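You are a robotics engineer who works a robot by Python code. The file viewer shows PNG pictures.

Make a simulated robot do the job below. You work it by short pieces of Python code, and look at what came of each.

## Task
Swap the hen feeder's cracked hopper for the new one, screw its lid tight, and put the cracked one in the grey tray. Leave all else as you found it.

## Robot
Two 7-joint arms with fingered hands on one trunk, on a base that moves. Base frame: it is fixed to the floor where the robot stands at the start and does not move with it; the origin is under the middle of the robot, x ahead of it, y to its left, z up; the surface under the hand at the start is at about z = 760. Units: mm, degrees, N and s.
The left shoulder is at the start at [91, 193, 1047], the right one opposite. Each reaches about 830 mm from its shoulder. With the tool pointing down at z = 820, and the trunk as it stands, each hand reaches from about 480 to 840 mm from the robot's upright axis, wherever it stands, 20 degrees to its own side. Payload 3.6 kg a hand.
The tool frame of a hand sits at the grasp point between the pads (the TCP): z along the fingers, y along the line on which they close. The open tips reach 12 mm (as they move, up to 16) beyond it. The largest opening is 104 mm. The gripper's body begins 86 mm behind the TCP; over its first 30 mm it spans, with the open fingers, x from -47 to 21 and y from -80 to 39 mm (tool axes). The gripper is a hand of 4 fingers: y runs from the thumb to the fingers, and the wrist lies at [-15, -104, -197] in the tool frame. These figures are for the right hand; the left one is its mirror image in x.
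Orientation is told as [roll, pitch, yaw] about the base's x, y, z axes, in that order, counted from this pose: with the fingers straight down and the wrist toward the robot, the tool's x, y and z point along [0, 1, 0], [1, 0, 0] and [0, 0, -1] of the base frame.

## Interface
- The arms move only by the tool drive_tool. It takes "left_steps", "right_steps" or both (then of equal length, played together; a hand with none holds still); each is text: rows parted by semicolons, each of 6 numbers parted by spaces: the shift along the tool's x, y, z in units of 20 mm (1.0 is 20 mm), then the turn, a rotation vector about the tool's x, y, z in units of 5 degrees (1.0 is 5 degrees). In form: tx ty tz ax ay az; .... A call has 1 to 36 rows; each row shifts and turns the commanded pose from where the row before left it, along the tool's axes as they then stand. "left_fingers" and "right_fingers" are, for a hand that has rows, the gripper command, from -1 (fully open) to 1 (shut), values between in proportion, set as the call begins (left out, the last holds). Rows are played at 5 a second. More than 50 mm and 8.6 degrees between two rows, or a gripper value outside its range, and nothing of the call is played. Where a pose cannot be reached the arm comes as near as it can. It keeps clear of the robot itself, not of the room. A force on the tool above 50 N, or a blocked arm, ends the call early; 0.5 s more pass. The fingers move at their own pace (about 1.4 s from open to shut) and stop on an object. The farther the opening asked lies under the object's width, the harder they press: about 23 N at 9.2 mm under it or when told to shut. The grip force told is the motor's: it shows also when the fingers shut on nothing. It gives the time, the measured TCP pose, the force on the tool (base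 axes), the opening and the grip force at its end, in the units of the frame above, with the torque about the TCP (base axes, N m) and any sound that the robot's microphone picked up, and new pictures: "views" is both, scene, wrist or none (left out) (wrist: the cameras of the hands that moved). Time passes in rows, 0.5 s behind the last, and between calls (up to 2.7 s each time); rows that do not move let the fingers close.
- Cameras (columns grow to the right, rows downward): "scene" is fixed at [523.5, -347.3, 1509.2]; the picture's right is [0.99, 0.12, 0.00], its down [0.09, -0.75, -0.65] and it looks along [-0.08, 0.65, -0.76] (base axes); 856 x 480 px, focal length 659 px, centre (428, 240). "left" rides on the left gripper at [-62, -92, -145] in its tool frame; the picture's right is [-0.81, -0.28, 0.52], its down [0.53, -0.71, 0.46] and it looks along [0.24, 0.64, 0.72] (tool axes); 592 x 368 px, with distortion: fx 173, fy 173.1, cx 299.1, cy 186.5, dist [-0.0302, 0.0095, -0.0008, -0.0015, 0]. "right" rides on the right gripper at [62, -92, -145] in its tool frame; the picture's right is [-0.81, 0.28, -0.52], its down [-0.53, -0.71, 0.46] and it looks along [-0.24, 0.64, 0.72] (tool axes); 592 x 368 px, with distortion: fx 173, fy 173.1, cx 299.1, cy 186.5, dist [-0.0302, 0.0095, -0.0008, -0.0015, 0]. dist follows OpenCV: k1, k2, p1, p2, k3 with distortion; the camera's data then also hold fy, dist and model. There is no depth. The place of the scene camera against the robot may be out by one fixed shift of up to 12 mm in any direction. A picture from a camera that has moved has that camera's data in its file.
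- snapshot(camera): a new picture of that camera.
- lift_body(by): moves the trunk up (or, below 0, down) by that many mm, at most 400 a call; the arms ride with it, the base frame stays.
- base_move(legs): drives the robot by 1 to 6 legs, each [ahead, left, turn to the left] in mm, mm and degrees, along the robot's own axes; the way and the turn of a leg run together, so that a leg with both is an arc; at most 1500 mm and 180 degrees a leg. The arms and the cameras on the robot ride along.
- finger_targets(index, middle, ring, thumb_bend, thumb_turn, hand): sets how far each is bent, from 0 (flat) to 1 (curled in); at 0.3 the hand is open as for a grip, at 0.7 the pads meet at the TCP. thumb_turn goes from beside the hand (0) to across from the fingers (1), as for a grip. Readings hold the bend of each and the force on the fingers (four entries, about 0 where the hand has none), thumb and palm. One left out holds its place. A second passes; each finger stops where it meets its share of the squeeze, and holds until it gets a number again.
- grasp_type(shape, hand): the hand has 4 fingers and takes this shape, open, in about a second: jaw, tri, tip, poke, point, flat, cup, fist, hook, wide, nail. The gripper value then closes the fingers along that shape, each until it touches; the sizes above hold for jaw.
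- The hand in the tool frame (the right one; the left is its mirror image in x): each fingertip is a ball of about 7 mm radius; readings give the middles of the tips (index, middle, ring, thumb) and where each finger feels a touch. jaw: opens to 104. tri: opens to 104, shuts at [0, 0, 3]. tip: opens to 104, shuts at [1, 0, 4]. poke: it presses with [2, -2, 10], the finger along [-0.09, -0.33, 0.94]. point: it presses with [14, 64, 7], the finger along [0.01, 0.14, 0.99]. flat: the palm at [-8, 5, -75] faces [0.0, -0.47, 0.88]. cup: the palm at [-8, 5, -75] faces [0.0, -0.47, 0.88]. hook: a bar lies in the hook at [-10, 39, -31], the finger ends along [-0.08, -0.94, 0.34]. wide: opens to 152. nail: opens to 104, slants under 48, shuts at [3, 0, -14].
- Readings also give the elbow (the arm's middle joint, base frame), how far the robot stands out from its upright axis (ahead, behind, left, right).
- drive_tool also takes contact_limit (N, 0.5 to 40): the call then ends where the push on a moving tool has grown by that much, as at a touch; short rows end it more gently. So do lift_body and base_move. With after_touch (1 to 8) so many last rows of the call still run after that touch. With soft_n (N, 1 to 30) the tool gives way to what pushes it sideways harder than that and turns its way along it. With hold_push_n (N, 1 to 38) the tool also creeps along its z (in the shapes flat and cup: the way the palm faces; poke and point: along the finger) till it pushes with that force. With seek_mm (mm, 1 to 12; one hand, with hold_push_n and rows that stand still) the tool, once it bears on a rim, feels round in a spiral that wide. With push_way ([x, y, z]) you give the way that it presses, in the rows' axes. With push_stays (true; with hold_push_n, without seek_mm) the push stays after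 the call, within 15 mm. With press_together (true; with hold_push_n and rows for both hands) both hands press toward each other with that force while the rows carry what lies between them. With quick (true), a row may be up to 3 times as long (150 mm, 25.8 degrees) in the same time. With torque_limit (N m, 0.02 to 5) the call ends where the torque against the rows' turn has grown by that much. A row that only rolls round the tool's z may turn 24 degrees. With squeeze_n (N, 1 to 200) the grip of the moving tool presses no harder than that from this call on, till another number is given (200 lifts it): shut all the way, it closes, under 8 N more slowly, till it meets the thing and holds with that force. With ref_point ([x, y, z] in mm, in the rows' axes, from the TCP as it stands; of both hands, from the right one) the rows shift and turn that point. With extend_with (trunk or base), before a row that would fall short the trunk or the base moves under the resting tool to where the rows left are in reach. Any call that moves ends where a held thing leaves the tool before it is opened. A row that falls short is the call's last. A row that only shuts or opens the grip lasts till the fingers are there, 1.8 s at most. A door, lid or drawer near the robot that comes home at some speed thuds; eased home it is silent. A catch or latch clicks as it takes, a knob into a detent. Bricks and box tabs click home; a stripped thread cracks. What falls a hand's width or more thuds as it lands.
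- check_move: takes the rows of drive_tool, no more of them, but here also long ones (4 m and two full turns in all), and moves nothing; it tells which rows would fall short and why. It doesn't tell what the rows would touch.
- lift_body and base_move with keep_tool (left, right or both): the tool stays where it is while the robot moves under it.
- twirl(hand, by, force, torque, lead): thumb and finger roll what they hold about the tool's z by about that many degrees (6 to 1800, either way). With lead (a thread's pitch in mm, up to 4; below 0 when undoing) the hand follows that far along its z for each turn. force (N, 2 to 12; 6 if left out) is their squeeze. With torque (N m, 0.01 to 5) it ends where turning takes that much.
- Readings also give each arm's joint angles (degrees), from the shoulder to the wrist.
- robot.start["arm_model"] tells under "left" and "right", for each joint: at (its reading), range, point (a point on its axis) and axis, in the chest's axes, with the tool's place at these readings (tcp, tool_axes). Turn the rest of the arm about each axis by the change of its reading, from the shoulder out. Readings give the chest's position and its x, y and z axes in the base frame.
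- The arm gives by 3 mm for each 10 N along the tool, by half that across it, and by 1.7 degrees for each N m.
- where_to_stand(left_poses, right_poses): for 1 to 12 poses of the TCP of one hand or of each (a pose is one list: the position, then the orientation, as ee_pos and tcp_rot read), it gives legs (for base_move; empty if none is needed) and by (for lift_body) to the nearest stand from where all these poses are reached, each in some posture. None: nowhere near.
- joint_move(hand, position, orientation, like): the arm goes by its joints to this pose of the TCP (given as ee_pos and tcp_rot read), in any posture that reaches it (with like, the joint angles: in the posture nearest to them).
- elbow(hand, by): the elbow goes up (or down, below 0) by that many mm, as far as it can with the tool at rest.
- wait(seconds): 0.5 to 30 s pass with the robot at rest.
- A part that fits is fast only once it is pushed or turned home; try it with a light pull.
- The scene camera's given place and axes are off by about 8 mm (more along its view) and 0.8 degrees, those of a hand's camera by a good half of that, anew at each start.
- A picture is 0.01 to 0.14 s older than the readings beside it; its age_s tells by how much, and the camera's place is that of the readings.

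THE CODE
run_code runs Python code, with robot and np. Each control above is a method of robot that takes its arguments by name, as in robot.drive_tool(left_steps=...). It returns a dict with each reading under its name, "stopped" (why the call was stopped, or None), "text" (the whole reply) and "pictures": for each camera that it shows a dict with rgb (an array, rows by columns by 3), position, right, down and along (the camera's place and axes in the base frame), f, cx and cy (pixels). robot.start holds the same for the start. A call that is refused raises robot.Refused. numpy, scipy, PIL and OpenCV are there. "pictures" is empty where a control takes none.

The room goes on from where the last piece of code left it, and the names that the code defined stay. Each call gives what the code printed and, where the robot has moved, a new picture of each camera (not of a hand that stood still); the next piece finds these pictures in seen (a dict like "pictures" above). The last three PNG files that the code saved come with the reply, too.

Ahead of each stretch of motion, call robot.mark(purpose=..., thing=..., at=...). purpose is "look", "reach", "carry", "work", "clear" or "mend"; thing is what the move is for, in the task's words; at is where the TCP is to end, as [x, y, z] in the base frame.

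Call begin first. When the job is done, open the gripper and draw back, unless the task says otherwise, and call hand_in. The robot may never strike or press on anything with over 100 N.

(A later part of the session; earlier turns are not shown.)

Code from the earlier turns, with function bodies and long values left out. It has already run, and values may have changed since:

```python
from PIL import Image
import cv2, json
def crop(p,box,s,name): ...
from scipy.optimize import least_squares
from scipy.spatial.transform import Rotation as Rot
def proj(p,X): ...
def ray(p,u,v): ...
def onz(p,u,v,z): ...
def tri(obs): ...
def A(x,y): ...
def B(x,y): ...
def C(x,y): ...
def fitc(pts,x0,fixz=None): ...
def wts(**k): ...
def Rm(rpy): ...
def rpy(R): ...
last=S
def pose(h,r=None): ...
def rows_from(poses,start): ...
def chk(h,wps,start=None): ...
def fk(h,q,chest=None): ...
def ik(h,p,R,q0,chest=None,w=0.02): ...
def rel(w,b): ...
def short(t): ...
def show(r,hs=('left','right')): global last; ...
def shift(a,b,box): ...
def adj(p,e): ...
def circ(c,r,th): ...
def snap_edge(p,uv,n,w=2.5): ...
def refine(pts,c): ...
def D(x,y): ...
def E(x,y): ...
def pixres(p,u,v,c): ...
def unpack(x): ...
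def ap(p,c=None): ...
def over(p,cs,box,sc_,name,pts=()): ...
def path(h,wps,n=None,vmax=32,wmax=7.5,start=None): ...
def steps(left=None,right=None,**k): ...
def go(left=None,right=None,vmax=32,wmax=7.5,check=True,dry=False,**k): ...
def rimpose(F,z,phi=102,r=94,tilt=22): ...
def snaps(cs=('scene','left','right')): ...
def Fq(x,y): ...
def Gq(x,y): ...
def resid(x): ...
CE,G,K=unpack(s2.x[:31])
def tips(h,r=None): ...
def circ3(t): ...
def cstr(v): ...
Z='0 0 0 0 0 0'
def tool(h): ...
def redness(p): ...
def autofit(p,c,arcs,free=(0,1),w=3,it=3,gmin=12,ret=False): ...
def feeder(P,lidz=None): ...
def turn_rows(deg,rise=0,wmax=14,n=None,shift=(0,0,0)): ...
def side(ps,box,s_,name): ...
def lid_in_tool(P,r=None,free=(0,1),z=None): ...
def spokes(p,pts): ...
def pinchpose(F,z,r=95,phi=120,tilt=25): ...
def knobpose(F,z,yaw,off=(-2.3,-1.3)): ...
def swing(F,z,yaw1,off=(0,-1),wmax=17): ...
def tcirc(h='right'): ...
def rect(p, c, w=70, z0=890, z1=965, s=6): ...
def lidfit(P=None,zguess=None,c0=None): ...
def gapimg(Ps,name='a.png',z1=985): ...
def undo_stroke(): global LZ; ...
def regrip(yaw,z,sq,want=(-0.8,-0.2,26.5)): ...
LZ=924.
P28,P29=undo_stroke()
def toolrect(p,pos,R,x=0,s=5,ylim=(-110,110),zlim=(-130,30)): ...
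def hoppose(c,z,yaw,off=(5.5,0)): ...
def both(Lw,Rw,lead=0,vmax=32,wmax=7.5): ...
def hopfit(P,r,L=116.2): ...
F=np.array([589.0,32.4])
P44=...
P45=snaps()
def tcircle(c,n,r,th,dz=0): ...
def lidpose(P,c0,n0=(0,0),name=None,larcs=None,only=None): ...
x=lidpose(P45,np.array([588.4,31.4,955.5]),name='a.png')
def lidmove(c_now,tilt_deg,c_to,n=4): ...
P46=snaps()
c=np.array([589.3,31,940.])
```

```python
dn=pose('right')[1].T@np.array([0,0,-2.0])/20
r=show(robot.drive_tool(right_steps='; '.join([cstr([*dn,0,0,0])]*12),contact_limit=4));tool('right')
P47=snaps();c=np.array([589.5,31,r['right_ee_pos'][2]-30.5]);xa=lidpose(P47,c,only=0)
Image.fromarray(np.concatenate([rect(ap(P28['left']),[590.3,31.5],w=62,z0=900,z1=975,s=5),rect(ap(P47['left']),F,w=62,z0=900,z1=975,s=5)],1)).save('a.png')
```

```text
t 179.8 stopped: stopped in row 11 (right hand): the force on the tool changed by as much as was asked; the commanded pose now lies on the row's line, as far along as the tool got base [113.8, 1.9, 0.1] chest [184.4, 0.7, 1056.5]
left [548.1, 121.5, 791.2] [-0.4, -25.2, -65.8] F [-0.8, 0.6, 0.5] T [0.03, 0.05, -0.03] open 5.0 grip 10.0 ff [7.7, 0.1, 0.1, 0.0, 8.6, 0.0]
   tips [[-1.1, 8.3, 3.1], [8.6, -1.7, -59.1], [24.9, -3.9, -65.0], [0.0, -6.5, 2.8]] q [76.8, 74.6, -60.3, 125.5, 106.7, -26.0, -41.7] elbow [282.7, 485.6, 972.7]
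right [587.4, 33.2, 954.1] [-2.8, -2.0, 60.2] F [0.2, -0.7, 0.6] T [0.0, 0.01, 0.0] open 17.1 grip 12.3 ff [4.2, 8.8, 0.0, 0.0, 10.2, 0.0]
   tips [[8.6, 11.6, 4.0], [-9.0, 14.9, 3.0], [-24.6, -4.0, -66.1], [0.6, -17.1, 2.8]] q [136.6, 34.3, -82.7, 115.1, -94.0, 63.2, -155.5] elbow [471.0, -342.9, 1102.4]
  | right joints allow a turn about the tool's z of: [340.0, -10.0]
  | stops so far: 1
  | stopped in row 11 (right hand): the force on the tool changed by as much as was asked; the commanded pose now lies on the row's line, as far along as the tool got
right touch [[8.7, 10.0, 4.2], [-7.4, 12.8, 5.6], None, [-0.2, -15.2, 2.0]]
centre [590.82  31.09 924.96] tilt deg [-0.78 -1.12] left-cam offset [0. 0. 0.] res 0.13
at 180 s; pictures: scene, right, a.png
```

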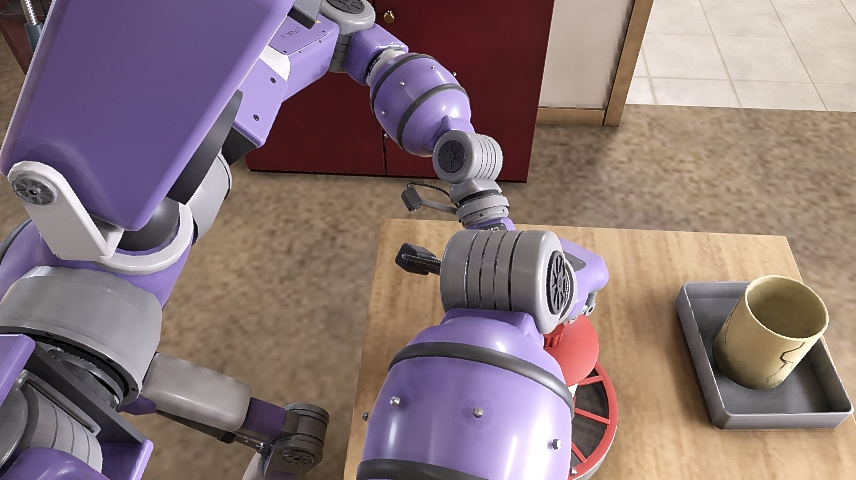

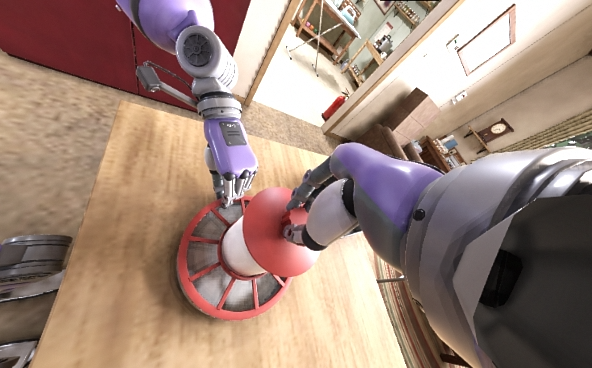

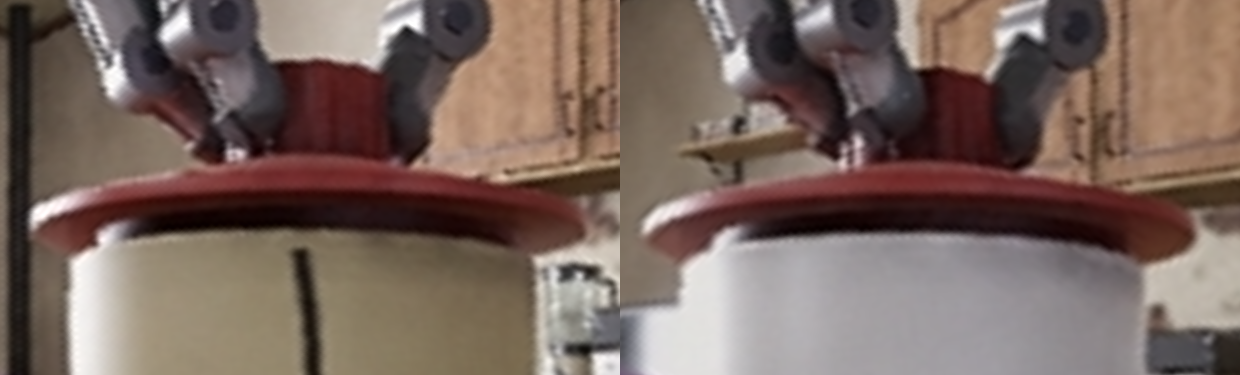

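```python
p,R=pose('right');dn=R.T@np.array([0,0,-1.])
ref=R.T@(np.array([590.0,31.5,p[2]-5])-p)
v=np.ones(23);v[[0,-1]]=.5;v=v/v.sum()*180
rows='; '.join(cstr([0,0,0,*(dn*a/5)]) for a in v)
t=robot.check_move(right_steps=rows)['text'];print(ref,t)
if 'fall short' not in t:
    robot.mark(purpose='work',thing="hen feeder's lid (screw on)",at=[592,30,953])
    r=show(robot.drive_tool(right_steps=rows,ref_point=[float(x) for x in ref],hold_push_n=3,push_way=[float(x) for x in dn],torque_limit=0.3));tool('right');tool('left')
    P48=snaps();feeder(P48);xa=lidpose(P48,np.array([589.5,31.5,923.5]),only=0)
    Image.fromarray(np.concatenate([rect(ap(P['left']),F,w=62,z0=900,z1=975,s=5) for P in(P47,P48)],1)).save('a.png')
```

```text
[-2.85 -0.36  5.14] every row is in reach
right fingertips at the last pose, as now bent (base frame): [[588.0, 19.0, 950.0], [570.0, 25.0, 952.0], [570.0, 50.0, 1021.0], [595.0, 47.0, 952.0]]
t 184.8 stopped: None base [113.8, 1.9, 0.1] chest [184.4, 0.5, 1056.5]
left [548.2, 121.9, 791.0] [-0.3, -25.1, -65.9] F [-1.8, 3.5, 0.3] T [0.06, 0.04, -0.01] open 4.3 grip 10.1 ff [7.4, 0.0, 0.0, 0.1, 10.6, 0.0]
   tips [[-1.1, 8.3, 3.1], [8.6, -1.7, -59.1], [24.9, -3.9, -65.0], [0.0, -6.5, 2.8]] q [76.8, 74.6, -60.3, 125.5, 106.7, -26.1, -41.7] elbow [282.7, 485.6, 972.7]
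right [591.5, 28.0, 954.9] [-2.5, -2.3, -120.2] F [2.3, -5.7, 2.2] T [-0.05, 0.06, 0.03] open 15.8 grip 12.2 ff [5.2, 16.5, 0.0, 0.1, 9.5, 0.0]
   tips [[8.6, 11.6, 4.0], [-8.1, 17.1, 3.5], [-24.6, -4.0, -66.1], [0.3, -15.1, 1.1]] q [157.9, -14.0, -125.5, 57.1, -40.4, 116.7, -6.2] elbow [461.6, -98.3, 1190.1]
  | right joints allow a turn about the tool's z of: [170.0, -180.0]
  | stops so far: 1
right touch [[8.5, 9.7, 4.0], [-6.9, 15.1, 7.2], None, [-0.3, -13.2, 1.1]]
left touch [[-1.3, 6.4, 1.6], None, None, [0.0, -1.7, 4.3]]
 scene pan (array([585.86,  31.33, 797.33, 100.47]), 0.16, 47)
centre [584.08  28.53 923.05] tilt deg [-0.01  0.45] left-cam offset [0. 0. 0.] res 0.16
at 185 s; pictures: scene, right, a.png
```

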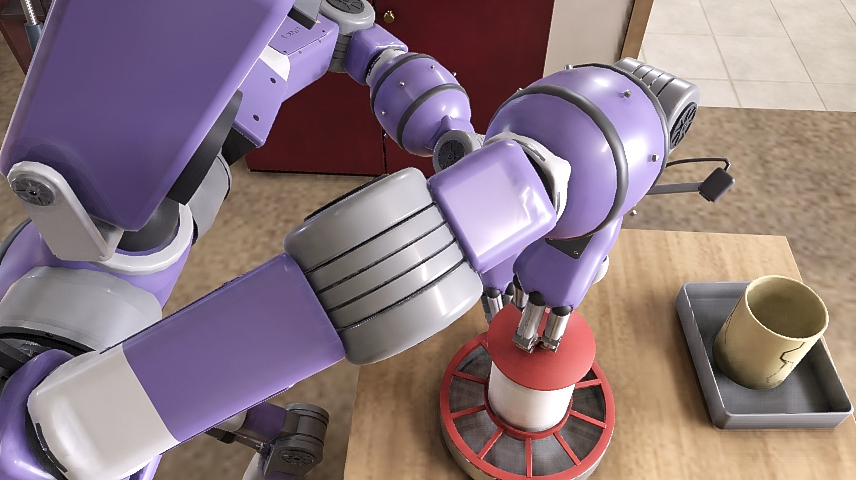

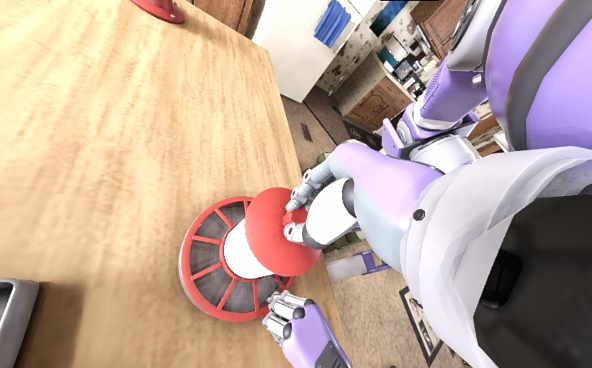

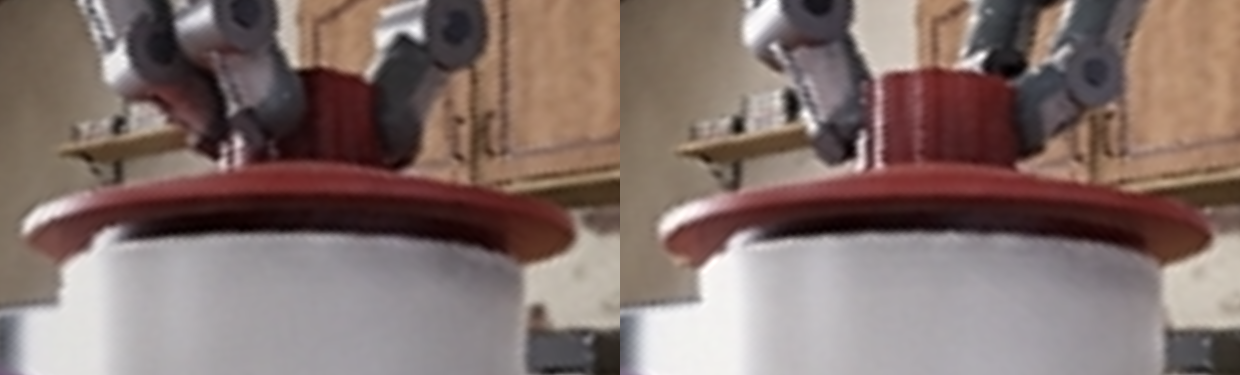

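```python
def gap(P):
    im=rect(ap(P['left']),F,w=62,z0=900,z1=975,s=5);return im
def do_stroke(sq=12,tl=0.3,wmax=14,y0=60,deg=184,sink=0.8):
    global LZ,F
    robot.mark(purpose='work',thing="hen feeder's lid (screw tight)",at=[float(F[0]),float(F[1]),float(LZ+27)])
    g=regrip(y0,LZ+27.5,sq,want=(-0.8,-0.6,27.0))
    if not g: return None
    t=g[1]
    r=show(robot.drive_tool(right_steps=Z+'; '+Z+'; '+turn_rows(-deg,-sink,wmax=wmax),ref_point=[float(t[0])*.7,float(t[1])*.8,0],torque_limit=tl));tool('right')
    P=snaps();c,t,e=lidfit(P)
    pc=autofit(ap(P['scene']),[*F,*G['pan'][2:]],[(-215,25)],w=4);print('pan',pc)
    F=(c[:2]+pc[0][:2]+[0,-.8])/2;LZ=(g[0][2]+c[2])/2-.4
    return P
F=np.array([585.4,30.3]);LZ=923.
P49=do_stroke()
Image.fromarray(np.concatenate([gap(P48),gap(P49)],1)).save('a.png')
```

```text
t 189.7 stopped: None base [113.9, 1.9, 0.1] chest [185.0, -0.9, 1057.4]
right [585.3, 33.4, 950.5] [-0.4, -0.5, 60.5] F [0.3, -0.3, -0.5] T [0.0, 0.02, -0.01] open 47.2 grip 0.1 ff [0.0, 0.0, 0.1, 0.0, 0.0, 0.0]
   tips [[9.2, 30.7, 4.0], [-7.8, 31.2, 3.7], [-25.7, -6.1, -54.9], [0.0, -30.9, 2.6]] q [141.3, 34.3, -89.4, 113.2, -88.1, 58.4, -157.6] elbow [467.2, -343.6, 1120.1]
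  | right joints allow a turn about the tool's z of: [340.0, -10.0]
  | stops so far: 1
  lid [586.62  28.87 922.43] in tool [-3.18 -3.54 28.06] res 0.15
t 191.4 stopped: None base [113.9, 1.9, 0.1] chest [185.0, -0.5, 1057.5]
right [587.5, 31.8, 951.5] [-0.5, -1.0, 60.3] F [3.1, 2.3, 5.4] T [0.12, -0.11, 0.0] open 25.5 grip 0.1 ff [0.2, 7.4, 0.0, 0.1, 0.5, 0.0]
   tips [[7.9, 20.2, 3.4], [-8.1, 18.6, 4.7], [-25.7, -6.1, -54.9], [0.1, -24.1, 2.6]] q [141.2, 35.0, -89.2, 113.4, -88.2, 58.2, -157.8] elbow [464.7, -347.0, 1117.0]
  | right joints allow a turn about the tool's z of: [340.0, -10.0]
  | stops so far: 1
right touch [None, [-3.9, 17.1, 12.4], None, [-0.8, -16.5, 2.3]]
  lid [586.84  30.61 924.38] in tool [ 0.23 -1.83 27.09] res 0.21
t 195.2 stopped: None base [113.8, 1.9, 0.1] chest [184.6, -0.8, 1057.8]
left [548.1, 121.3, 790.7] [-0.3, -25.2, -65.8] F [0.1, -0.7, 0.4] T [0.08, 0.02, -0.04] open 6.0 grip 9.7 ff [9.3, 0.0, 0.1, 0.1, 8.1, 0.0]
   tips [[-1.1, 8.3, 3.1], [8.6, -1.7, -59.1], [24.9, -3.9, -65.0], [-0.1, -5.8, 1.5]] q [76.6, 74.3, -60.4, 125.3, 106.6, -25.9, -41.8] elbow [280.3, 484.6, 973.8]
right [583.7, 25.2, 950.6] [0.0, 0.1, -123.8] F [0.3, 1.1, 9.2] T [-0.07, 0.1, 0.03] open 22.5 grip 12.6 ff [5.0, 13.9, 0.0, 0.0, 13.0, 0.0]
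   tips [[9.3, 15.3, 3.9], [-7.3, 15.9, 3.9], [-26.4, -4.2, -66.6], [0.2, -23.2, 2.9]] q [154.7, -8.3, -115.8, 64.0, -46.6, 115.9, 6.0] elbow [472.5, -120.1, 1182.2]
  | right joints allow a turn about the tool's z of: [160.0, -190.0]
  | stops so far: 1
right touch [[5.2, 12.4, 3.9], [-4.9, 13.0, 9.2], None, [-0.3, -17.5, 2.5]]
  lid [583.92  27.18 922.29] in tool [-0.92 -1.72 28.31] res 0.15
pan (array([585.29,  29.62, 797.33, 100.47]), 0.28, 36)
at 195 s; pictures: scene, right, a.png
```

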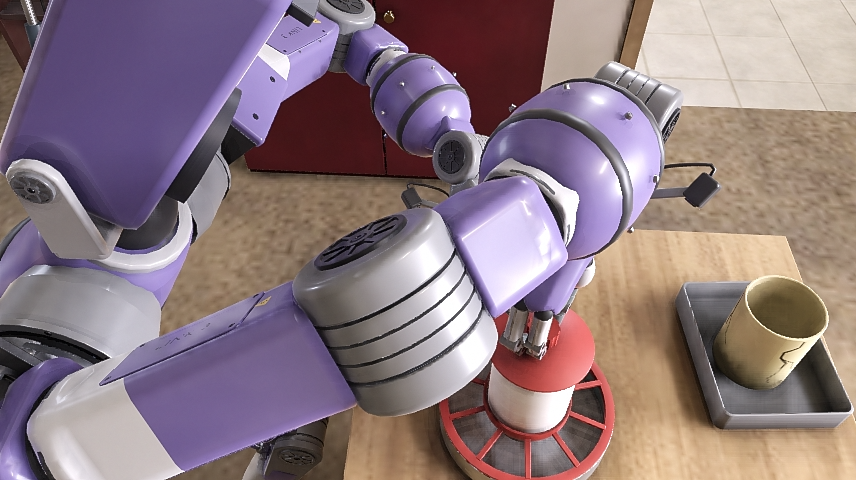

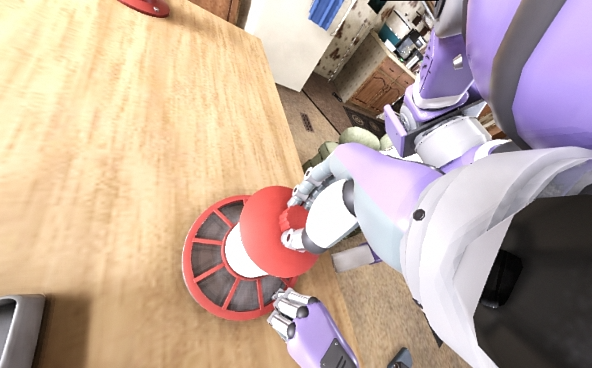

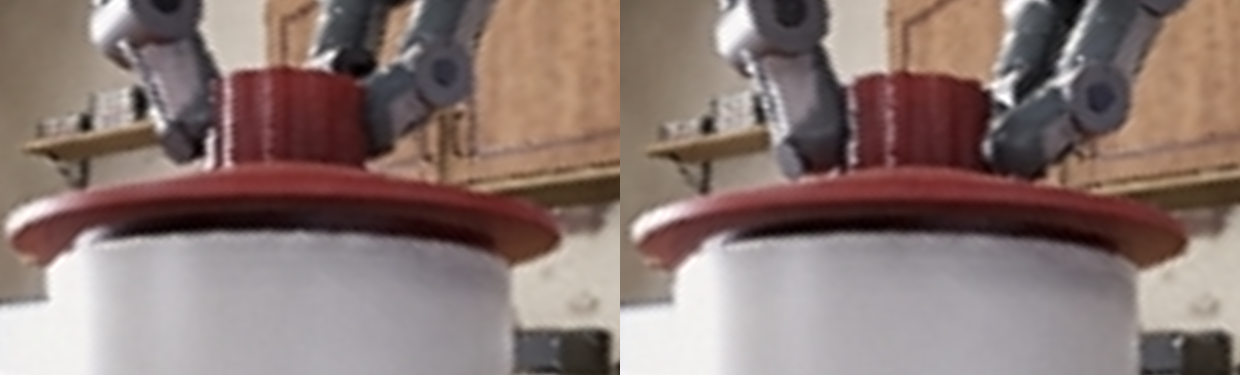

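```python
def do_stroke(sq=12,tl=0.3,wmax=14,y0=60,deg=184,sink=0.4,wz=28.3):
    global LZ,F
    robot.mark(purpose='work',thing="hen feeder's lid (screw tight)",at=[float(F[0]),float(F[1]),float(LZ+wz)])
    g=regrip(y0,LZ+wz+.5,sq,want=(-0.8,-0.6,wz))
    if not g: return None
    t=g[1]
    r=show(robot.drive_tool(right_steps=Z+'; '+Z+'; '+turn_rows(-deg,-sink,wmax=wmax),ref_point=[float(t[0])*.7-.3,float(t[1])*.6-.3,0],torque_limit=tl));tool('right')
    P=snaps();c,t,e=lidfit(P)
    pc=autofit(ap(P['scene']),[*F,*G['pan'][2:]],[(-180,25)],w=4);print('pan',pc)
    F=(c[:2]+pc[0][:2]+[0,-.8])/2;LZ=(g[0][2]+c[2])/2-.4
    return P
LZ=922.4;Ps=[P49]
for i in range(3):
    P=do_stroke()
    if P is None: break
    Ps.append(P)
    if last['stopped'] or np.linalg.norm(last['right_contact_force'])>12: break
ims=[gap(P) for P in Ps];ims+=[ims[-1]*0]*(4-len(ims))
Image.fromarray(np.concatenate([np.concatenate(ims[:2],1),np.concatenate(ims[2:],1)],0)).save('a.png')
```

```text
t 200.4 stopped: None base [113.8, 1.9, 0.1] chest [185.1, 0.4, 1058.8]
right [585.0, 29.6, 946.5] [0.1, -0.4, 60.2] F [0.2, -0.1, -0.6] T [-0.01, -0.01, 0.0] open 46.8 grip 0.0 ff [0.1, 0.0, 0.0, 0.0, 0.0, 0.0]
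   tips [[9.1, 30.3, 4.4], [-8.9, 30.9, 4.1], [-25.4, -6.8, -54.7], [-0.1, -30.8, 2.7]] q [139.7, 34.9, -88.3, 113.5, -88.7, 59.2, -157.5] elbow [466.9, -346.7, 1116.0]
  | right joints allow a turn about the tool's z of: [340.0, -10.0]
  | stops so far: 1
  lid [585.05  29.45 922.18] in tool [-0.16 -0.27 24.31] res 0.12
t 202.1 stopped: None base [113.8, 1.9, 0.1] chest [185.2, 0.4, 1058.7]
right [583.1, 30.2, 951.1] [0.1, -0.3, 60.0] F [0.7, -0.3, -0.6] T [-0.02, 0.01, 0.01] open 25.1 grip 8.5 ff [2.9, 4.4, 0.0, 0.1, 6.7, 0.1]
   tips [[9.5, 16.8, 4.3], [-7.2, 18.5, 3.5], [-24.9, -7.4, -57.7], [-0.2, -19.6, 2.9]] q [140.1, 34.8, -88.0, 113.4, -88.3, 59.7, -157.2] elbow [462.0, -345.2, 1115.1]
  | right joints allow a turn about the tool's z of: [340.0, -10.0]
  | stops so far: 1
right touch [[6.6, 12.4, 4.2], [-8.4, 13.2, 4.2], None, [0.2, -15.4, 3.1]]
  lid [586.51  28.99 921.28] in tool [-3.61  0.51 29.82] res 0.13
t 205.9 stopped: None base [113.8, 1.9, 0.1] chest [185.4, 0.8, 1055.7]
left [548.5, 121.6, 791.1] [-0.4, -25.2, -65.7] F [1.0, -0.4, 0.1] T [0.09, 0.01, -0.02] open 4.6 grip 10.3 ff [9.4, 0.1, 0.1, 0.0, 8.3, 0.0]
   tips [[-1.1, 8.3, 3.1], [8.6, -1.7, -59.1], [24.9, -3.9, -65.0], [-0.1, -5.8, 1.5]] q [76.9, 74.5, -60.3, 125.5, 106.5, -26.1, -41.5] elbow [280.4, 484.8, 974.7]
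right [589.2, 26.1, 951.1] [0.0, 0.1, -124.2] F [-2.9, 0.7, 0.7] T [-0.02, 0.04, 0.03] open 22.8 grip 12.3 ff [4.0, 7.1, 0.0, 0.1, 10.1, 0.0]
   tips [[8.3, 15.7, 3.0], [-9.5, 19.3, 3.9], [-25.2, -4.0, -65.7], [-1.5, -20.4, 2.6]] q [156.2, -9.8, -119.0, 62.0, -44.4, 115.2, 3.6] elbow [468.3, -113.0, 1188.1]
  | right joints allow a turn about the tool's z of: [160.0, -190.0]
  | stops so far: 1
right touch [[6.3, 12.9, 3.2], [-8.1, 14.3, 4.4], None, [-1.5, -14.7, 3.2]]
  lid [584.04  27.2  922.09] in tool [-4.88  2.04 29.01] res 0.21
pan (array([586.1 ,  30.2 , 797.33, 100.47]), 0.22, 39)
t 210.3 stopped: None base [113.9, 1.9, 0.1] chest [183.9, -1.0, 1060.2]
right [585.4, 29.2, 950.3] [-0.3, -0.4, 60.4] F [0.2, 0.5, -0.1] T [0.0, 0.01, 0.0] open 47.4 grip 0.1 ff [0.0, 0.0, 0.0, 0.0, 0.0, 0.0]
   tips [[9.1, 29.6, 4.1], [-8.8, 30.7, 4.1], [-24.9, -7.0, -55.4], [0.5, -31.7, 2.6]] q [140.1, 34.8, -88.4, 113.4, -88.6, 59.2, -157.7] elbow [465.1, -346.2, 1117.5]
  | right joints allow a turn about the tool's z of: [340.0, -10.0]
  | stops so far: 1
  lid [587.02  30.39 922.05] in tool [-0.68  1.63 28.26] res 0.14
t 212.0 stopped: None base [113.9, 1.9, 0.1] chest [183.9, -0.9, 1060.2]
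right [586.9, 29.8, 950.4] [-0.2, -0.3, 60.1] F [0.3, 0.6, 0.1] T [-0.02, 0.0, 0.0] open 22.2 grip 10.2 ff [1.9, 1.9, 0.0, 0.0, 3.4, 0.0]
   tips [[9.1, 15.5, 4.1], [-9.2, 17.0, 3.6], [-25.5, -7.0, -56.1], [0.0, -23.2, 3.2]] q [140.1, 34.4, -88.4, 113.0, -88.7, 59.3, -157.4] elbow [466.0, -342.4, 1118.8]
  | right joints allow a turn about the tool's z of: [340.0, -10.0]
  | stops so far: 1
right touch [[6.6, 10.4, 4.0], [-7.9, 11.6, 3.2], None, [-1.0, -17.2, 3.0]]
  lid [586.36  28.99 921.47] in tool [ 0.16 -1.13 28.92] res 0.12
t 215.9 stopped: None base [113.9, 1.9, 0.1] chest [183.4, 0.1, 1054.8]
left [548.3, 121.6, 791.2] [-0.3, -25.0, -65.7] F [-0.7, 1.4, 0.9] T [0.1, 0.01, -0.01] open 4.6 grip 10.2 ff [8.7, 0.0, 0.0, 0.0, 10.0, 0.0]
   tips [[-1.1, 8.3, 3.1], [8.6, -1.7, -59.1], [24.9, -3.9, -65.0], [0.1, -6.8, 2.6]] q [76.9, 74.6, -60.3, 125.5, 106.6, -26.1, -41.6] elbow [282.3, 485.4, 975.6]
right [585.3, 28.5, 948.9] [0.2, 0.0, -124.0] F [0.4, -3.7, -0.3] T [-0.01, 0.01, 0.06] open 23.2 grip 11.6 ff [6.8, 6.5, 0.0, 0.0, 9.1, 0.1]
   tips [[8.7, 15.6, 4.2], [-9.2, 17.0, 3.6], [-25.2, -4.7, -65.2], [0.4, -21.7, 3.0]] q [156.0, -9.7, -118.1, 62.9, -44.7, 115.4, 4.7] elbow [470.0, -116.9, 1185.7]
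  | right joints allow a turn about the tool's z of: [160.0, -190.0]
  | stops so far: 1
right touch [[6.3, 11.1, 3.9], [-7.8, 13.1, 4.9], None, [0.1, -15.8, 3.2]]
  lid [583.33  28.73 922.24] in tool [-1.85  0.91 26.66] res 0.21
pan (array([584.48,  30.48, 797.33, 100.47]), 0.17, 40)
t 220.4 stopped: None base [113.9, 1.9, 0.1] chest [184.3, 0.0, 1059.7]
right [583.6, 29.4, 951.1] [0.0, -0.4, 60.5] F [-0.4, -0.4, 1.1] T [0.0, -0.01, -0.01] open 46.8 grip 0.0 ff [0.0, 0.1, 0.1, 0.0, 0.2, 0.0]
   tips [[8.2, 31.2, 3.7], [-8.7, 31.6, 4.6], [-24.6, -7.2, -55.0], [0.1, -31.2, 3.1]] q [141.0, 34.9, -89.3, 113.4, -87.6, 58.5, -158.0] elbow [465.2, -346.4, 1123.0]
  | right joints allow a turn about the tool's z of: [340.0, -10.0]
  | stops so far: 1
  lid [585.44  30.2  921.62] in tool [-1.21  1.39 29.49] res 0.19
t 222.1 stopped: None base [113.8, 1.9, 0.1] chest [184.4, 0.1, 1059.7]
right [586.0, 30.3, 951.1] [0.0, -0.3, 60.4] F [-0.3, 0.3, 0.8] T [-0.01, -0.02, 0.0] open 24.1 grip 9.0 ff [2.7, 4.4, 0.0, 0.1, 5.8, 0.0]
   tips [[8.5, 16.4, 3.8], [-7.8, 16.4, 3.7], [-25.2, -7.2, -58.1], [0.2, -22.8, 2.9]] q [141.0, 34.5, -89.4, 113.1, -87.8, 58.4, -157.8] elbow [464.4, -345.4, 1122.3]
  | right joints allow a turn about the tool's z of: [340.0, -10.0]
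  | stops so far: 1
right touch [[6.1, 11.2, 4.2], [-6.8, 10.9, 3.8], None, [-0.9, -18.4, 3.2]]
  lid [584.63  29.32 921.69] in tool [ 0.71 -1.68 29.4 ] res 0.16
t 225.9 stopped: None base [113.8, 1.9, 0.1] chest [184.9, 2.0, 1056.3]
left [548.2, 122.0, 791.2] [-0.3, -25.0, -65.7] F [-0.2, 2.5, 0.3] T [0.1, 0.03, 0.0] open 3.7 grip 10.3 ff [7.7, 0.1, 0.0, 0.0, 9.9, 0.1]
   tips [[-1.1, 8.3, 3.1], [8.6, -1.7, -59.1], [24.9, -3.9, -65.0], [-0.4, -7.3, 3.0]] q [76.8, 74.6, -60.3, 125.5, 106.7, -26.1, -41.7] elbow [282.1, 483.7, 972.3]
right [585.1, 27.2, 950.4] [0.0, 0.0, -123.7] F [1.1, -3.7, 0.5] T [0.0, 0.02, 0.01] open 23.4 grip 11.8 ff [5.0, 7.3, 0.0, 0.0, 9.2, 0.1]
   tips [[9.3, 14.5, 4.5], [-9.1, 15.8, 3.7], [-25.6, -3.8, -64.8], [0.1, -21.7, 2.7]] q [155.8, -9.3, -117.6, 63.3, -45.0, 115.5, 4.9] elbow [469.4, -117.0, 1185.5]
  | right joints allow a turn about the tool's z of: [160.0, -190.0]
  | stops so far: 1
right touch [[6.2, 10.7, 4.6], [-7.2, 11.5, 4.3], None, [-1.1, -16.9, 3.2]]
  lid [583.04  28.48 921.11] in tool [-2.42  0.08 29.29] res 0.13
pan (array([584.36,  30.53, 797.33, 100.47]), 0.32, 40)
at 226 s; pictures: scene, a.png
```

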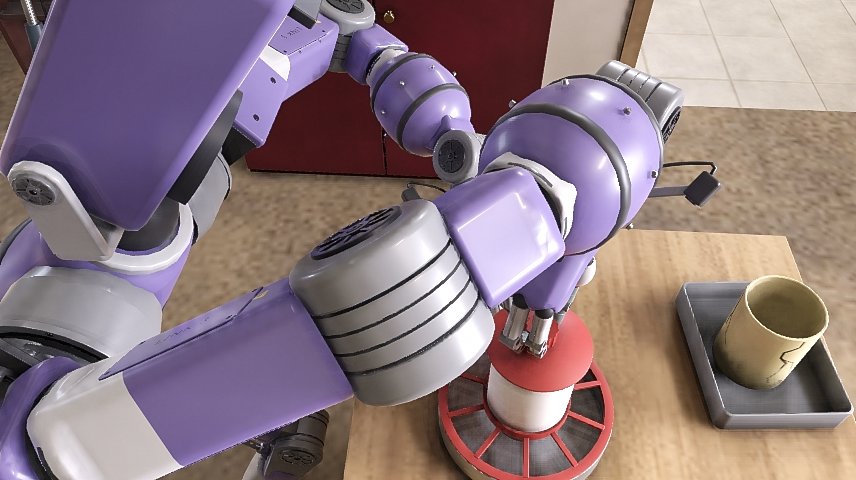

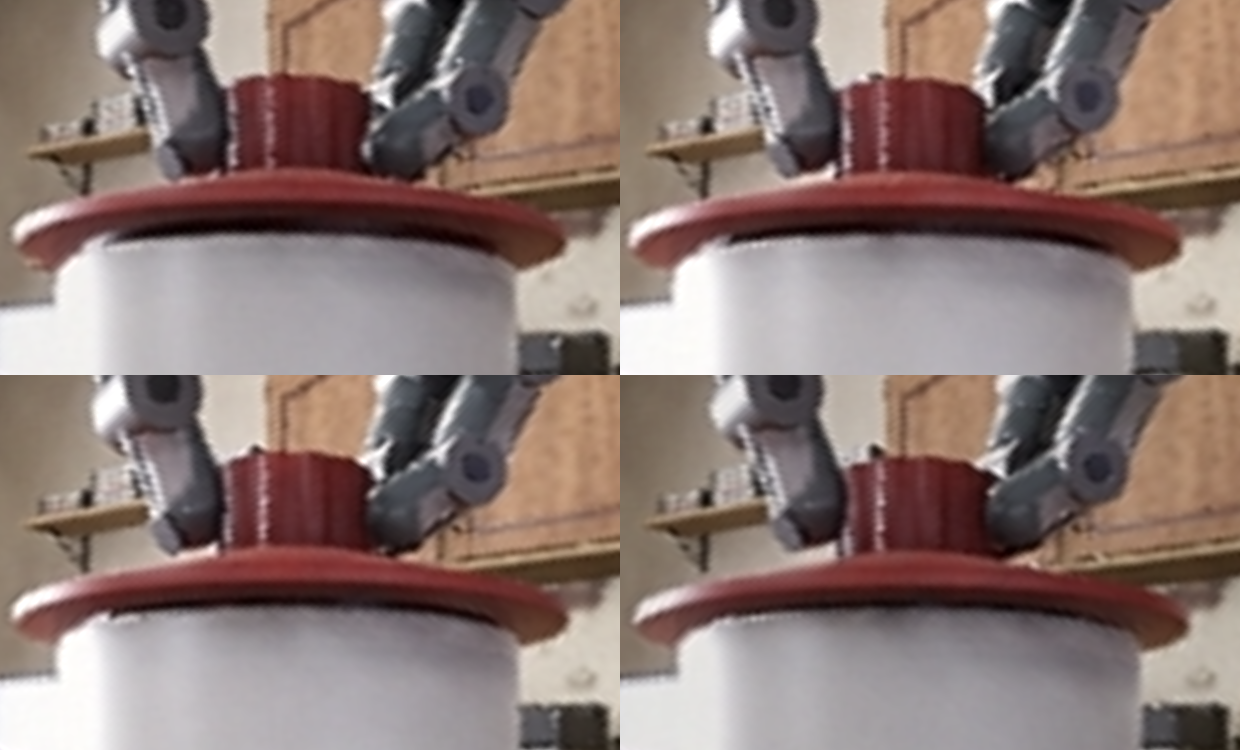

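```python
Ps=[Ps[-1]]
for i in range(2):
    P=do_stroke()
    if P is None: break
    Ps.append(P)
    if last['stopped'] or np.linalg.norm(last['right_contact_force'])>12: break
ims=[gap(P) for P in Ps];ims+=[ims[-1]*0]*(4-len(ims))
Image.fromarray(np.concatenate([np.concatenate(ims[:2],1),np.concatenate(ims[2:],1)],0)).save('a.png')
```

```text
t 230.5 stopped: None base [113.8, 1.9, 0.1] chest [185.0, -0.3, 1054.8]
right [582.9, 30.4, 950.2] [0.0, -0.2, 59.7] F [0.2, 0.3, -0.3] T [-0.02, 0.05, 0.01] open 46.8 grip 0.0 ff [0.0, 0.0, 0.1, 0.0, 0.1, 0.0]
   tips [[8.8, 29.4, 3.7], [-7.9, 31.0, 4.6], [-25.5, -6.3, -56.6], [-0.1, -31.1, 3.0]] q [142.1, 34.6, -89.6, 113.7, -87.5, 58.7, -156.6] elbow [457.8, -345.0, 1123.3]
  | right joints allow a turn about the tool's z of: [340.0, -10.0]
  | stops so far: 1
  lid [585.7   28.93 920.54] in tool [-3.16  0.04 29.66] res 0.13
t 232.2 stopped: None base [113.8, 1.9, 0.1] chest [185.0, -0.2, 1055.0]
right [584.2, 30.1, 949.5] [0.0, -0.2, 59.8] F [-0.2, 1.6, 1.4] T [0.04, -0.04, -0.01] open 21.3 grip 11.2 ff [4.3, 7.8, 0.0, 0.1, 9.7, 0.2]
   tips [[9.3, 16.4, 4.3], [-8.7, 16.2, 5.3], [-25.1, -6.3, -59.9], [0.1, -21.9, 3.4]] q [142.7, 34.6, -90.7, 113.5, -87.2, 57.8, -157.0] elbow [461.2, -343.6, 1125.0]
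  | right joints allow a turn about the tool's z of: [340.0, -10.0]
  | stops so far: 1
right touch [[5.6, 12.3, 4.0], [-7.9, 12.9, 7.1], None, [-1.6, -17.2, 3.5]]
  lid [585.65  28.55 919.15] in tool [-2.04 -0.72 30.35] res 0.19
t 236.0 stopped: None base [113.8, 1.9, 0.1] chest [185.4, 0.0, 1053.9]
left [548.4, 121.3, 790.9] [-0.3, -25.1, -65.7] F [0.6, 0.0, 0.6] T [0.06, 0.02, -0.03] open 5.2 grip 9.8 ff [9.0, 0.0, 0.0, 0.0, 8.7, 0.1]
   tips [[-1.7, 8.2, 3.4], [8.6, -1.7, -59.1], [24.9, -3.9, -65.0], [-0.8, -7.3, 2.9]] q [77.0, 74.6, -60.3, 125.6, 106.5, -26.1, -41.3] elbow [283.1, 486.1, 972.2]
right [586.5, 26.0, 948.4] [0.0, -0.2, -123.9] F [-1.1, -1.3, 0.3] T [0.01, 0.01, 0.0] open 21.3 grip 12.8 ff [5.6, 8.8, 0.1, 0.1, 10.1, 0.0]
   tips [[8.7, 14.7, 4.2], [-7.7, 17.1, 4.6], [-25.7, -3.6, -65.8], [1.5, -21.2, 3.6]] q [155.9, -9.6, -118.1, 62.8, -44.9, 115.5, 4.4] elbow [472.5, -115.8, 1185.1]
  | right joints allow a turn about the tool's z of: [160.0, -190.0]
  | stops so far: 1
right touch [[6.5, 10.5, 4.1], [-6.1, 12.6, 5.3], None, [-0.9, -15.7, 2.7]]
  lid [584.14  27.7  920.17] in tool [-2.9  -0.19 28.23] res 0.16
pan (array([585.1 ,  29.49, 797.33, 100.47]), 0.26, 39)
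t 240.5 stopped: None base [113.8, 1.9, 0.1] chest [185.3, -0.0, 1056.0]
right [583.9, 30.0, 948.9] [0.0, -0.6, 60.2] F [0.0, 0.2, -0.1] T [0.02, -0.04, 0.01] open 47.0 grip 0.1 ff [0.1, 0.0, 0.1, 0.0, 0.0, 0.0]
   tips [[8.3, 30.0, 3.8], [-8.2, 31.1, 3.2], [-24.7, -7.2, -55.7], [-0.4, -30.8, 2.8]] q [142.3, 34.9, -90.3, 113.6, -87.4, 57.6, -157.2] elbow [464.5, -349.1, 1122.2]
  | right joints allow a turn about the tool's z of: [340.0, -10.0]
  | stops so far: 1
  lid [584.74  28.18 921.09] in tool [-1.63 -1.45 27.8 ] res 0.13
t 242.2 stopped: None base [113.8, 1.9, 0.1] chest [185.2, -0.1, 1056.0]
right [585.0, 28.8, 948.6] [0.1, -0.5, 59.9] F [-1.4, 0.1, 0.9] T [0.01, 0.01, -0.02] open 23.2 grip 11.6 ff [5.2, 4.6, 0.1, 0.0, 10.5, 0.0]
   tips [[9.0, 18.2, 4.1], [-9.3, 18.2, 3.7], [-24.7, -6.8, -60.7], [1.1, -19.8, 3.1]] q [142.2, 35.2, -90.3, 113.8, -87.4, 57.7, -157.1] elbow [460.5, -348.7, 1123.4]
  | right joints allow a turn about the tool's z of: [340.0, -10.0]
  | stops so far: 1
right touch [[7.1, 12.4, 3.6], [-7.3, 14.0, 4.1], None, [-0.9, -16.0, 3.1]]
  lid [585.06  27.95 919.48] in tool [-0.53 -0.95 29.11] res 0.14
t 246.1 stopped: None base [113.8, 1.9, 0.1] chest [184.3, -0.3, 1057.9]
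left [548.4, 121.1, 790.8] [-0.5, -25.2, -65.7] F [0.3, -1.7, -0.1] T [0.08, 0.02, 0.02] open 6.5 grip 10.0 ff [10.1, 0.0, 0.0, 0.0, 8.3, 0.0]
   tips [[-0.9, 8.1, 3.6], [8.6, -1.7, -59.1], [24.9, -3.9, -65.0], [0.2, -5.5, 2.0]] q [76.7, 74.4, -60.5, 125.3, 106.5, -26.0, -41.7] elbow [283.8, 487.3, 973.0]
right [585.1, 26.2, 949.1] [0.0, 0.2, -124.1] F [0.7, 1.9, -0.9] T [0.0, 0.01, 0.02] open 22.0 grip 11.9 ff [4.8, 5.3, 0.1, 0.0, 11.1, 0.1]
   tips [[9.2, 16.8, 3.8], [-9.3, 18.2, 3.7], [-24.6, -3.8, -66.6], [-0.2, -21.7, 3.3]] q [155.1, -8.8, -117.0, 63.6, -45.8, 115.2, 5.4] elbow [474.8, -123.5, 1185.6]
  | right joints allow a turn about the tool's z of: [160.0, -190.0]
  | stops so far: 1
right touch [[6.3, 12.1, 3.9], [-7.4, 13.0, 4.0], None, [-0.9, -16.3, 3.1]]
  lid [584.39  27.41 919.99] in tool [-1.27 -0.5  29.11] res 0.16
pan (array([585.11,  28.98, 797.33, 100.47]), 0.23, 37)
at 246 s; pictures: scene, left, a.png
```

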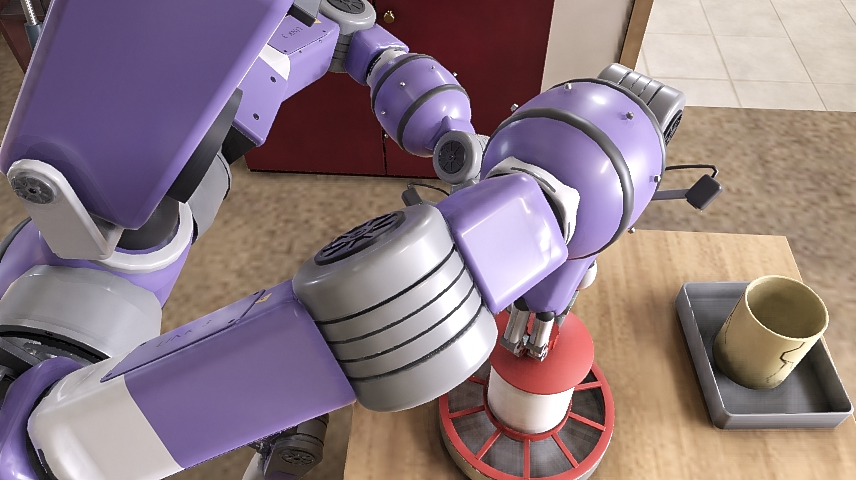

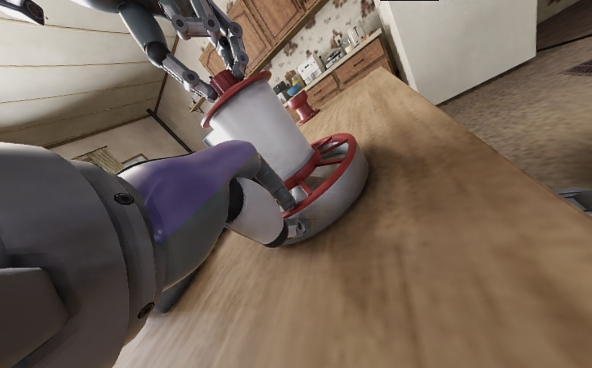

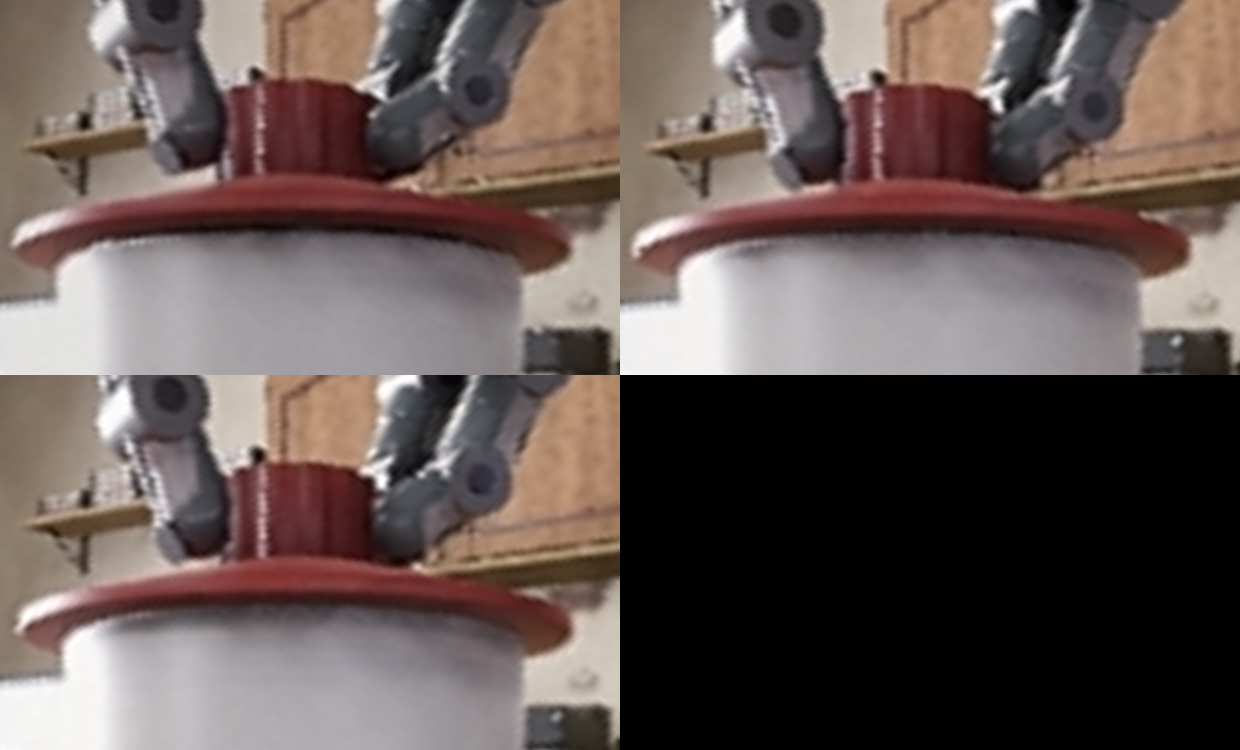

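```python
Pa=Ps[-1]
P=do_stroke(sq=18,tl=0.25,wmax=11,wz=28.0)
Image.fromarray(np.concatenate([gap(Pa),gap(P)],1)).save('a.png')
```

```text
t 250.6 stopped: None base [113.8, 1.9, 0.1] chest [184.7, 1.4, 1059.5]
right [586.6, 28.9, 947.6] [0.1, -0.2, 60.3] F [0.1, -0.4, -0.3] T [0.01, 0.01, -0.03] open 46.8 grip 0.1 ff [0.0, 0.0, 0.0, 0.0, 0.0, 0.0]
   tips [[9.0, 30.8, 3.7], [-8.1, 29.6, 3.8], [-24.5, -7.4, -55.8], [0.5, -31.5, 3.0]] q [140.0, 35.0, -88.8, 113.4, -88.4, 59.0, -157.8] elbow [464.2, -346.2, 1116.5]
  | right joints allow a turn about the tool's z of: [340.0, -10.0]
  | stops so far: 1
  lid [585.16  28.08 920.41] in tool [ 0.8  -1.52 27.19] res 0.14
t 252.2 stopped: None base [113.9, 1.9, 0.1] chest [185.0, 1.5, 1059.3]
right [584.2, 27.7, 947.2] [0.2, -0.1, 60.0] F [-0.8, 2.1, -0.4] T [0.05, -0.03, -0.04] open 24.0 grip 12.6 ff [5.7, 6.5, 0.0, 0.0, 10.4, 0.1]
   tips [[9.3, 18.4, 4.0], [-8.0, 19.3, 3.9], [-25.5, -6.5, -58.9], [1.2, -18.7, 4.0]] q [140.0, 35.1, -88.8, 113.9, -88.6, 59.0, -157.1] elbow [465.8, -346.6, 1117.1]
  | right joints allow a turn about the tool's z of: [340.0, -10.0]
  | stops so far: 1
right touch [[6.9, 13.2, 4.1], [-7.8, 15.3, 4.0], None, [-1.0, -14.5, 2.6]]
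  lid [584.96  28.52 919.98] in tool [-0.35  1.05 27.22] res 0.14
t 256.6 stopped: None base [113.8, 1.9, 0.1] chest [184.9, 0.4, 1060.2]
left [547.9, 122.2, 791.5] [-0.3, -25.1, -65.7] F [2.3, 0.6, -0.1] T [0.06, 0.01, -0.03] open 6.7 grip 10.0 ff [8.4, 0.0, 0.1, 0.0, 9.4, 0.0]
   tips [[-0.9, 8.1, 3.6], [8.6, -1.7, -59.1], [24.9, -3.9, -65.0], [1.1, -6.2, 1.5]] q [76.5, 74.3, -60.5, 125.0, 106.7, -25.9, -42.2] elbow [283.2, 486.9, 977.1]
right [584.9, 27.7, 948.2] [-0.3, 0.0, -123.5] F [-0.5, -1.2, -0.1] T [-0.03, 0.0, 0.12] open 20.0 grip 18.1 ff [8.6, 10.3, 0.1, 0.1, 15.4, 0.0]
   tips [[9.7, 16.1, 4.1], [-8.2, 18.8, 3.5], [-24.6, -3.8, -64.7], [-0.8, -18.7, 4.4]] q [154.6, -9.0, -117.1, 63.5, -45.9, 115.2, 5.1] elbow [471.9, -118.4, 1187.9]
  | right joints allow a turn about the tool's z of: [160.0, -190.0]
  | stops so far: 1
right touch [[6.8, 13.2, 4.0], [-8.2, 15.8, 4.2], None, [-1.8, -14.1, 3.4]]
  lid [579.5   26.79 919.44] in tool [-3.85  3.74 28.78] res 0.14
pan (array([581.34,  29.17, 797.33, 100.47]), 0.31, 38)
at 257 s; pictures: scene, a.png
```

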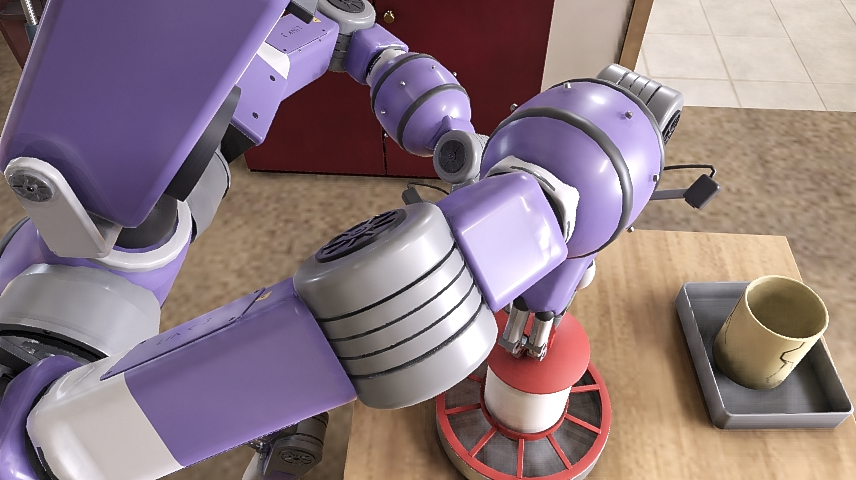

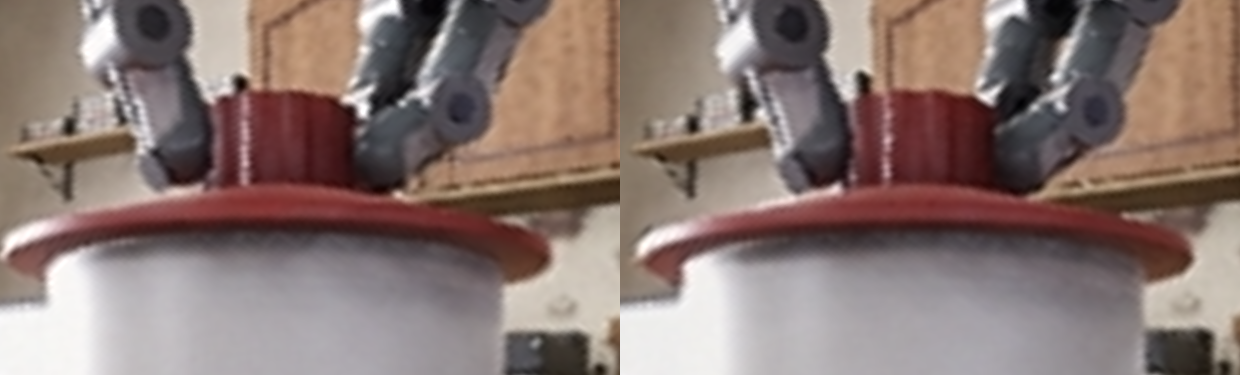

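```python
F=np.array([581.5,28.0]);LZ=919.3
robot.mark(purpose='work',thing="hen feeder's lid (screw tight)",at=[582,28,947])
g=regrip(40,LZ+28.3,200,want=(-0.3,-0.8,27.6))
Pb=snaps()
if g:
    t=g[1];Y0=last['right_tcp_rot'][2]
    r=show(robot.drive_tool(right_steps=Z+'; '+Z+'; '+turn_rows(-90,0,wmax=4),ref_point=[float(t[0])*.7,float(t[1])*.8,0],hold_push_n=6,torque_limit=0.3));tool('right');tool('left')
    Pc=snaps();lidfit(Pc);print('turned',Y0-last['right_tcp_rot'][2])
    side([Pb['left'],Pc['left']],(170,50,400,270),3,'a.png')
```

```text
t 261.1 stopped: None base [113.8, 1.9, 0.1] chest [185.9, 0.4, 1056.6]
right [580.9, 27.7, 948.3] [0.1, -0.2, 39.6] F [0.1, 0.4, 0.1] T [0.02, -0.01, 0.04] open 46.4 grip 0.1 ff [0.0, 0.0, 0.0, 0.1, 0.0, 0.0]
   tips [[8.5, 30.4, 4.1], [-9.4, 29.7, 4.4], [-25.0, -7.0, -56.3], [0.0, -31.4, 3.3]] q [144.8, 32.7, -91.2, 119.4, -100.5, 65.8, -126.6] elbow [464.3, -335.2, 1135.4]
  | right joints allow a turn about the tool's z of: [320.0, -30.0]
  | stops so far: 1
  lid [581.38  27.55 917.62] in tool [-0.47  0.16 30.68] res 0.13
t 262.8 stopped: None base [113.9, 1.9, 0.1] chest [185.9, 0.5, 1056.6]
right [583.8, 30.3, 946.7] [0.0, -0.6, 39.5] F [4.4, 2.3, 5.8] T [0.08, -0.16, 0.0] open 24.5 grip 0.0 ff [0.2, 7.3, 0.0, 0.0, 0.8, 0.1]
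   tips [[8.3, 17.8, 3.9], [-8.2, 17.7, 6.5], [-25.0, -7.0, -56.3], [0.6, -25.4, 3.4]] q [144.5, 32.7, -91.2, 119.3, -101.2, 65.5, -126.3] elbow [466.7, -337.1, 1136.6]
  | right joints allow a turn about the tool's z of: [320.0, -30.0]
  | stops so far: 1
right touch [None, [-5.7, 16.2, 13.0], None, [-0.6, -17.8, 3.0]]
  lid [580.88  25.95 919.23] in tool [-1.51 -5.31 27.41] res 0.14
t 267.4 stopped: stopped in row 16 (right hand): the torque grew by the amount asked; the commanded pose is now the measured one base [113.8, 1.9, 0.1] chest [185.7, 0.2, 1056.6]
left [548.0, 121.9, 791.0] [-0.2, -25.3, -65.8] F [-0.7, -0.2, 0.5] T [0.06, 0.01, 0.0] open 6.4 grip 10.3 ff [8.2, 0.0, 0.0, 0.0, 8.3, 0.0]
   tips [[-1.8, 9.0, 3.1], [8.6, -1.7, -59.1], [24.9, -3.9, -65.0], [0.4, -6.3, 1.0]] q [76.9, 74.5, -60.3, 125.4, 106.7, -26.1, -41.7] elbow [284.3, 488.4, 973.0]
right [583.7, 27.3, 947.2] [0.3, -0.5, -8.4] F [-1.0, -1.3, 0.3] T [0.01, -0.03, 0.27] open 18.4 grip 23.0 ff [10.7, 11.7, 0.1, 0.0, 23.7, 0.0]
   tips [[8.2, 13.5, 3.3], [-9.6, 14.4, 5.0], [-24.7, -3.6, -65.7], [-2.7, -22.4, 2.6]] q [149.9, 18.1, -94.3, 116.9, -104.1, 93.1, -73.7] elbow [477.5, -261.8, 1167.4]
  | right joints allow a turn about the tool's z of: [270.0, -70.0]
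  | stops so far: 1
  | stopped in row 16 (right hand): the torque grew by the amount asked; the commanded pose is now the measured one
right touch [[7.3, 10.3, 3.2], [-5.7, 11.1, 7.4], None, [-1.7, -17.9, 3.3]]
left touch [[-1.2, 7.6, 2.2], None, None, [-1.1, -1.5, 4.4]]
  lid [581.04  25.76 920.2 ] in tool [-2.05 -2.64 26.97] res 0.19
turned 47.9
at 267 s; pictures: scene, right, a.png
```

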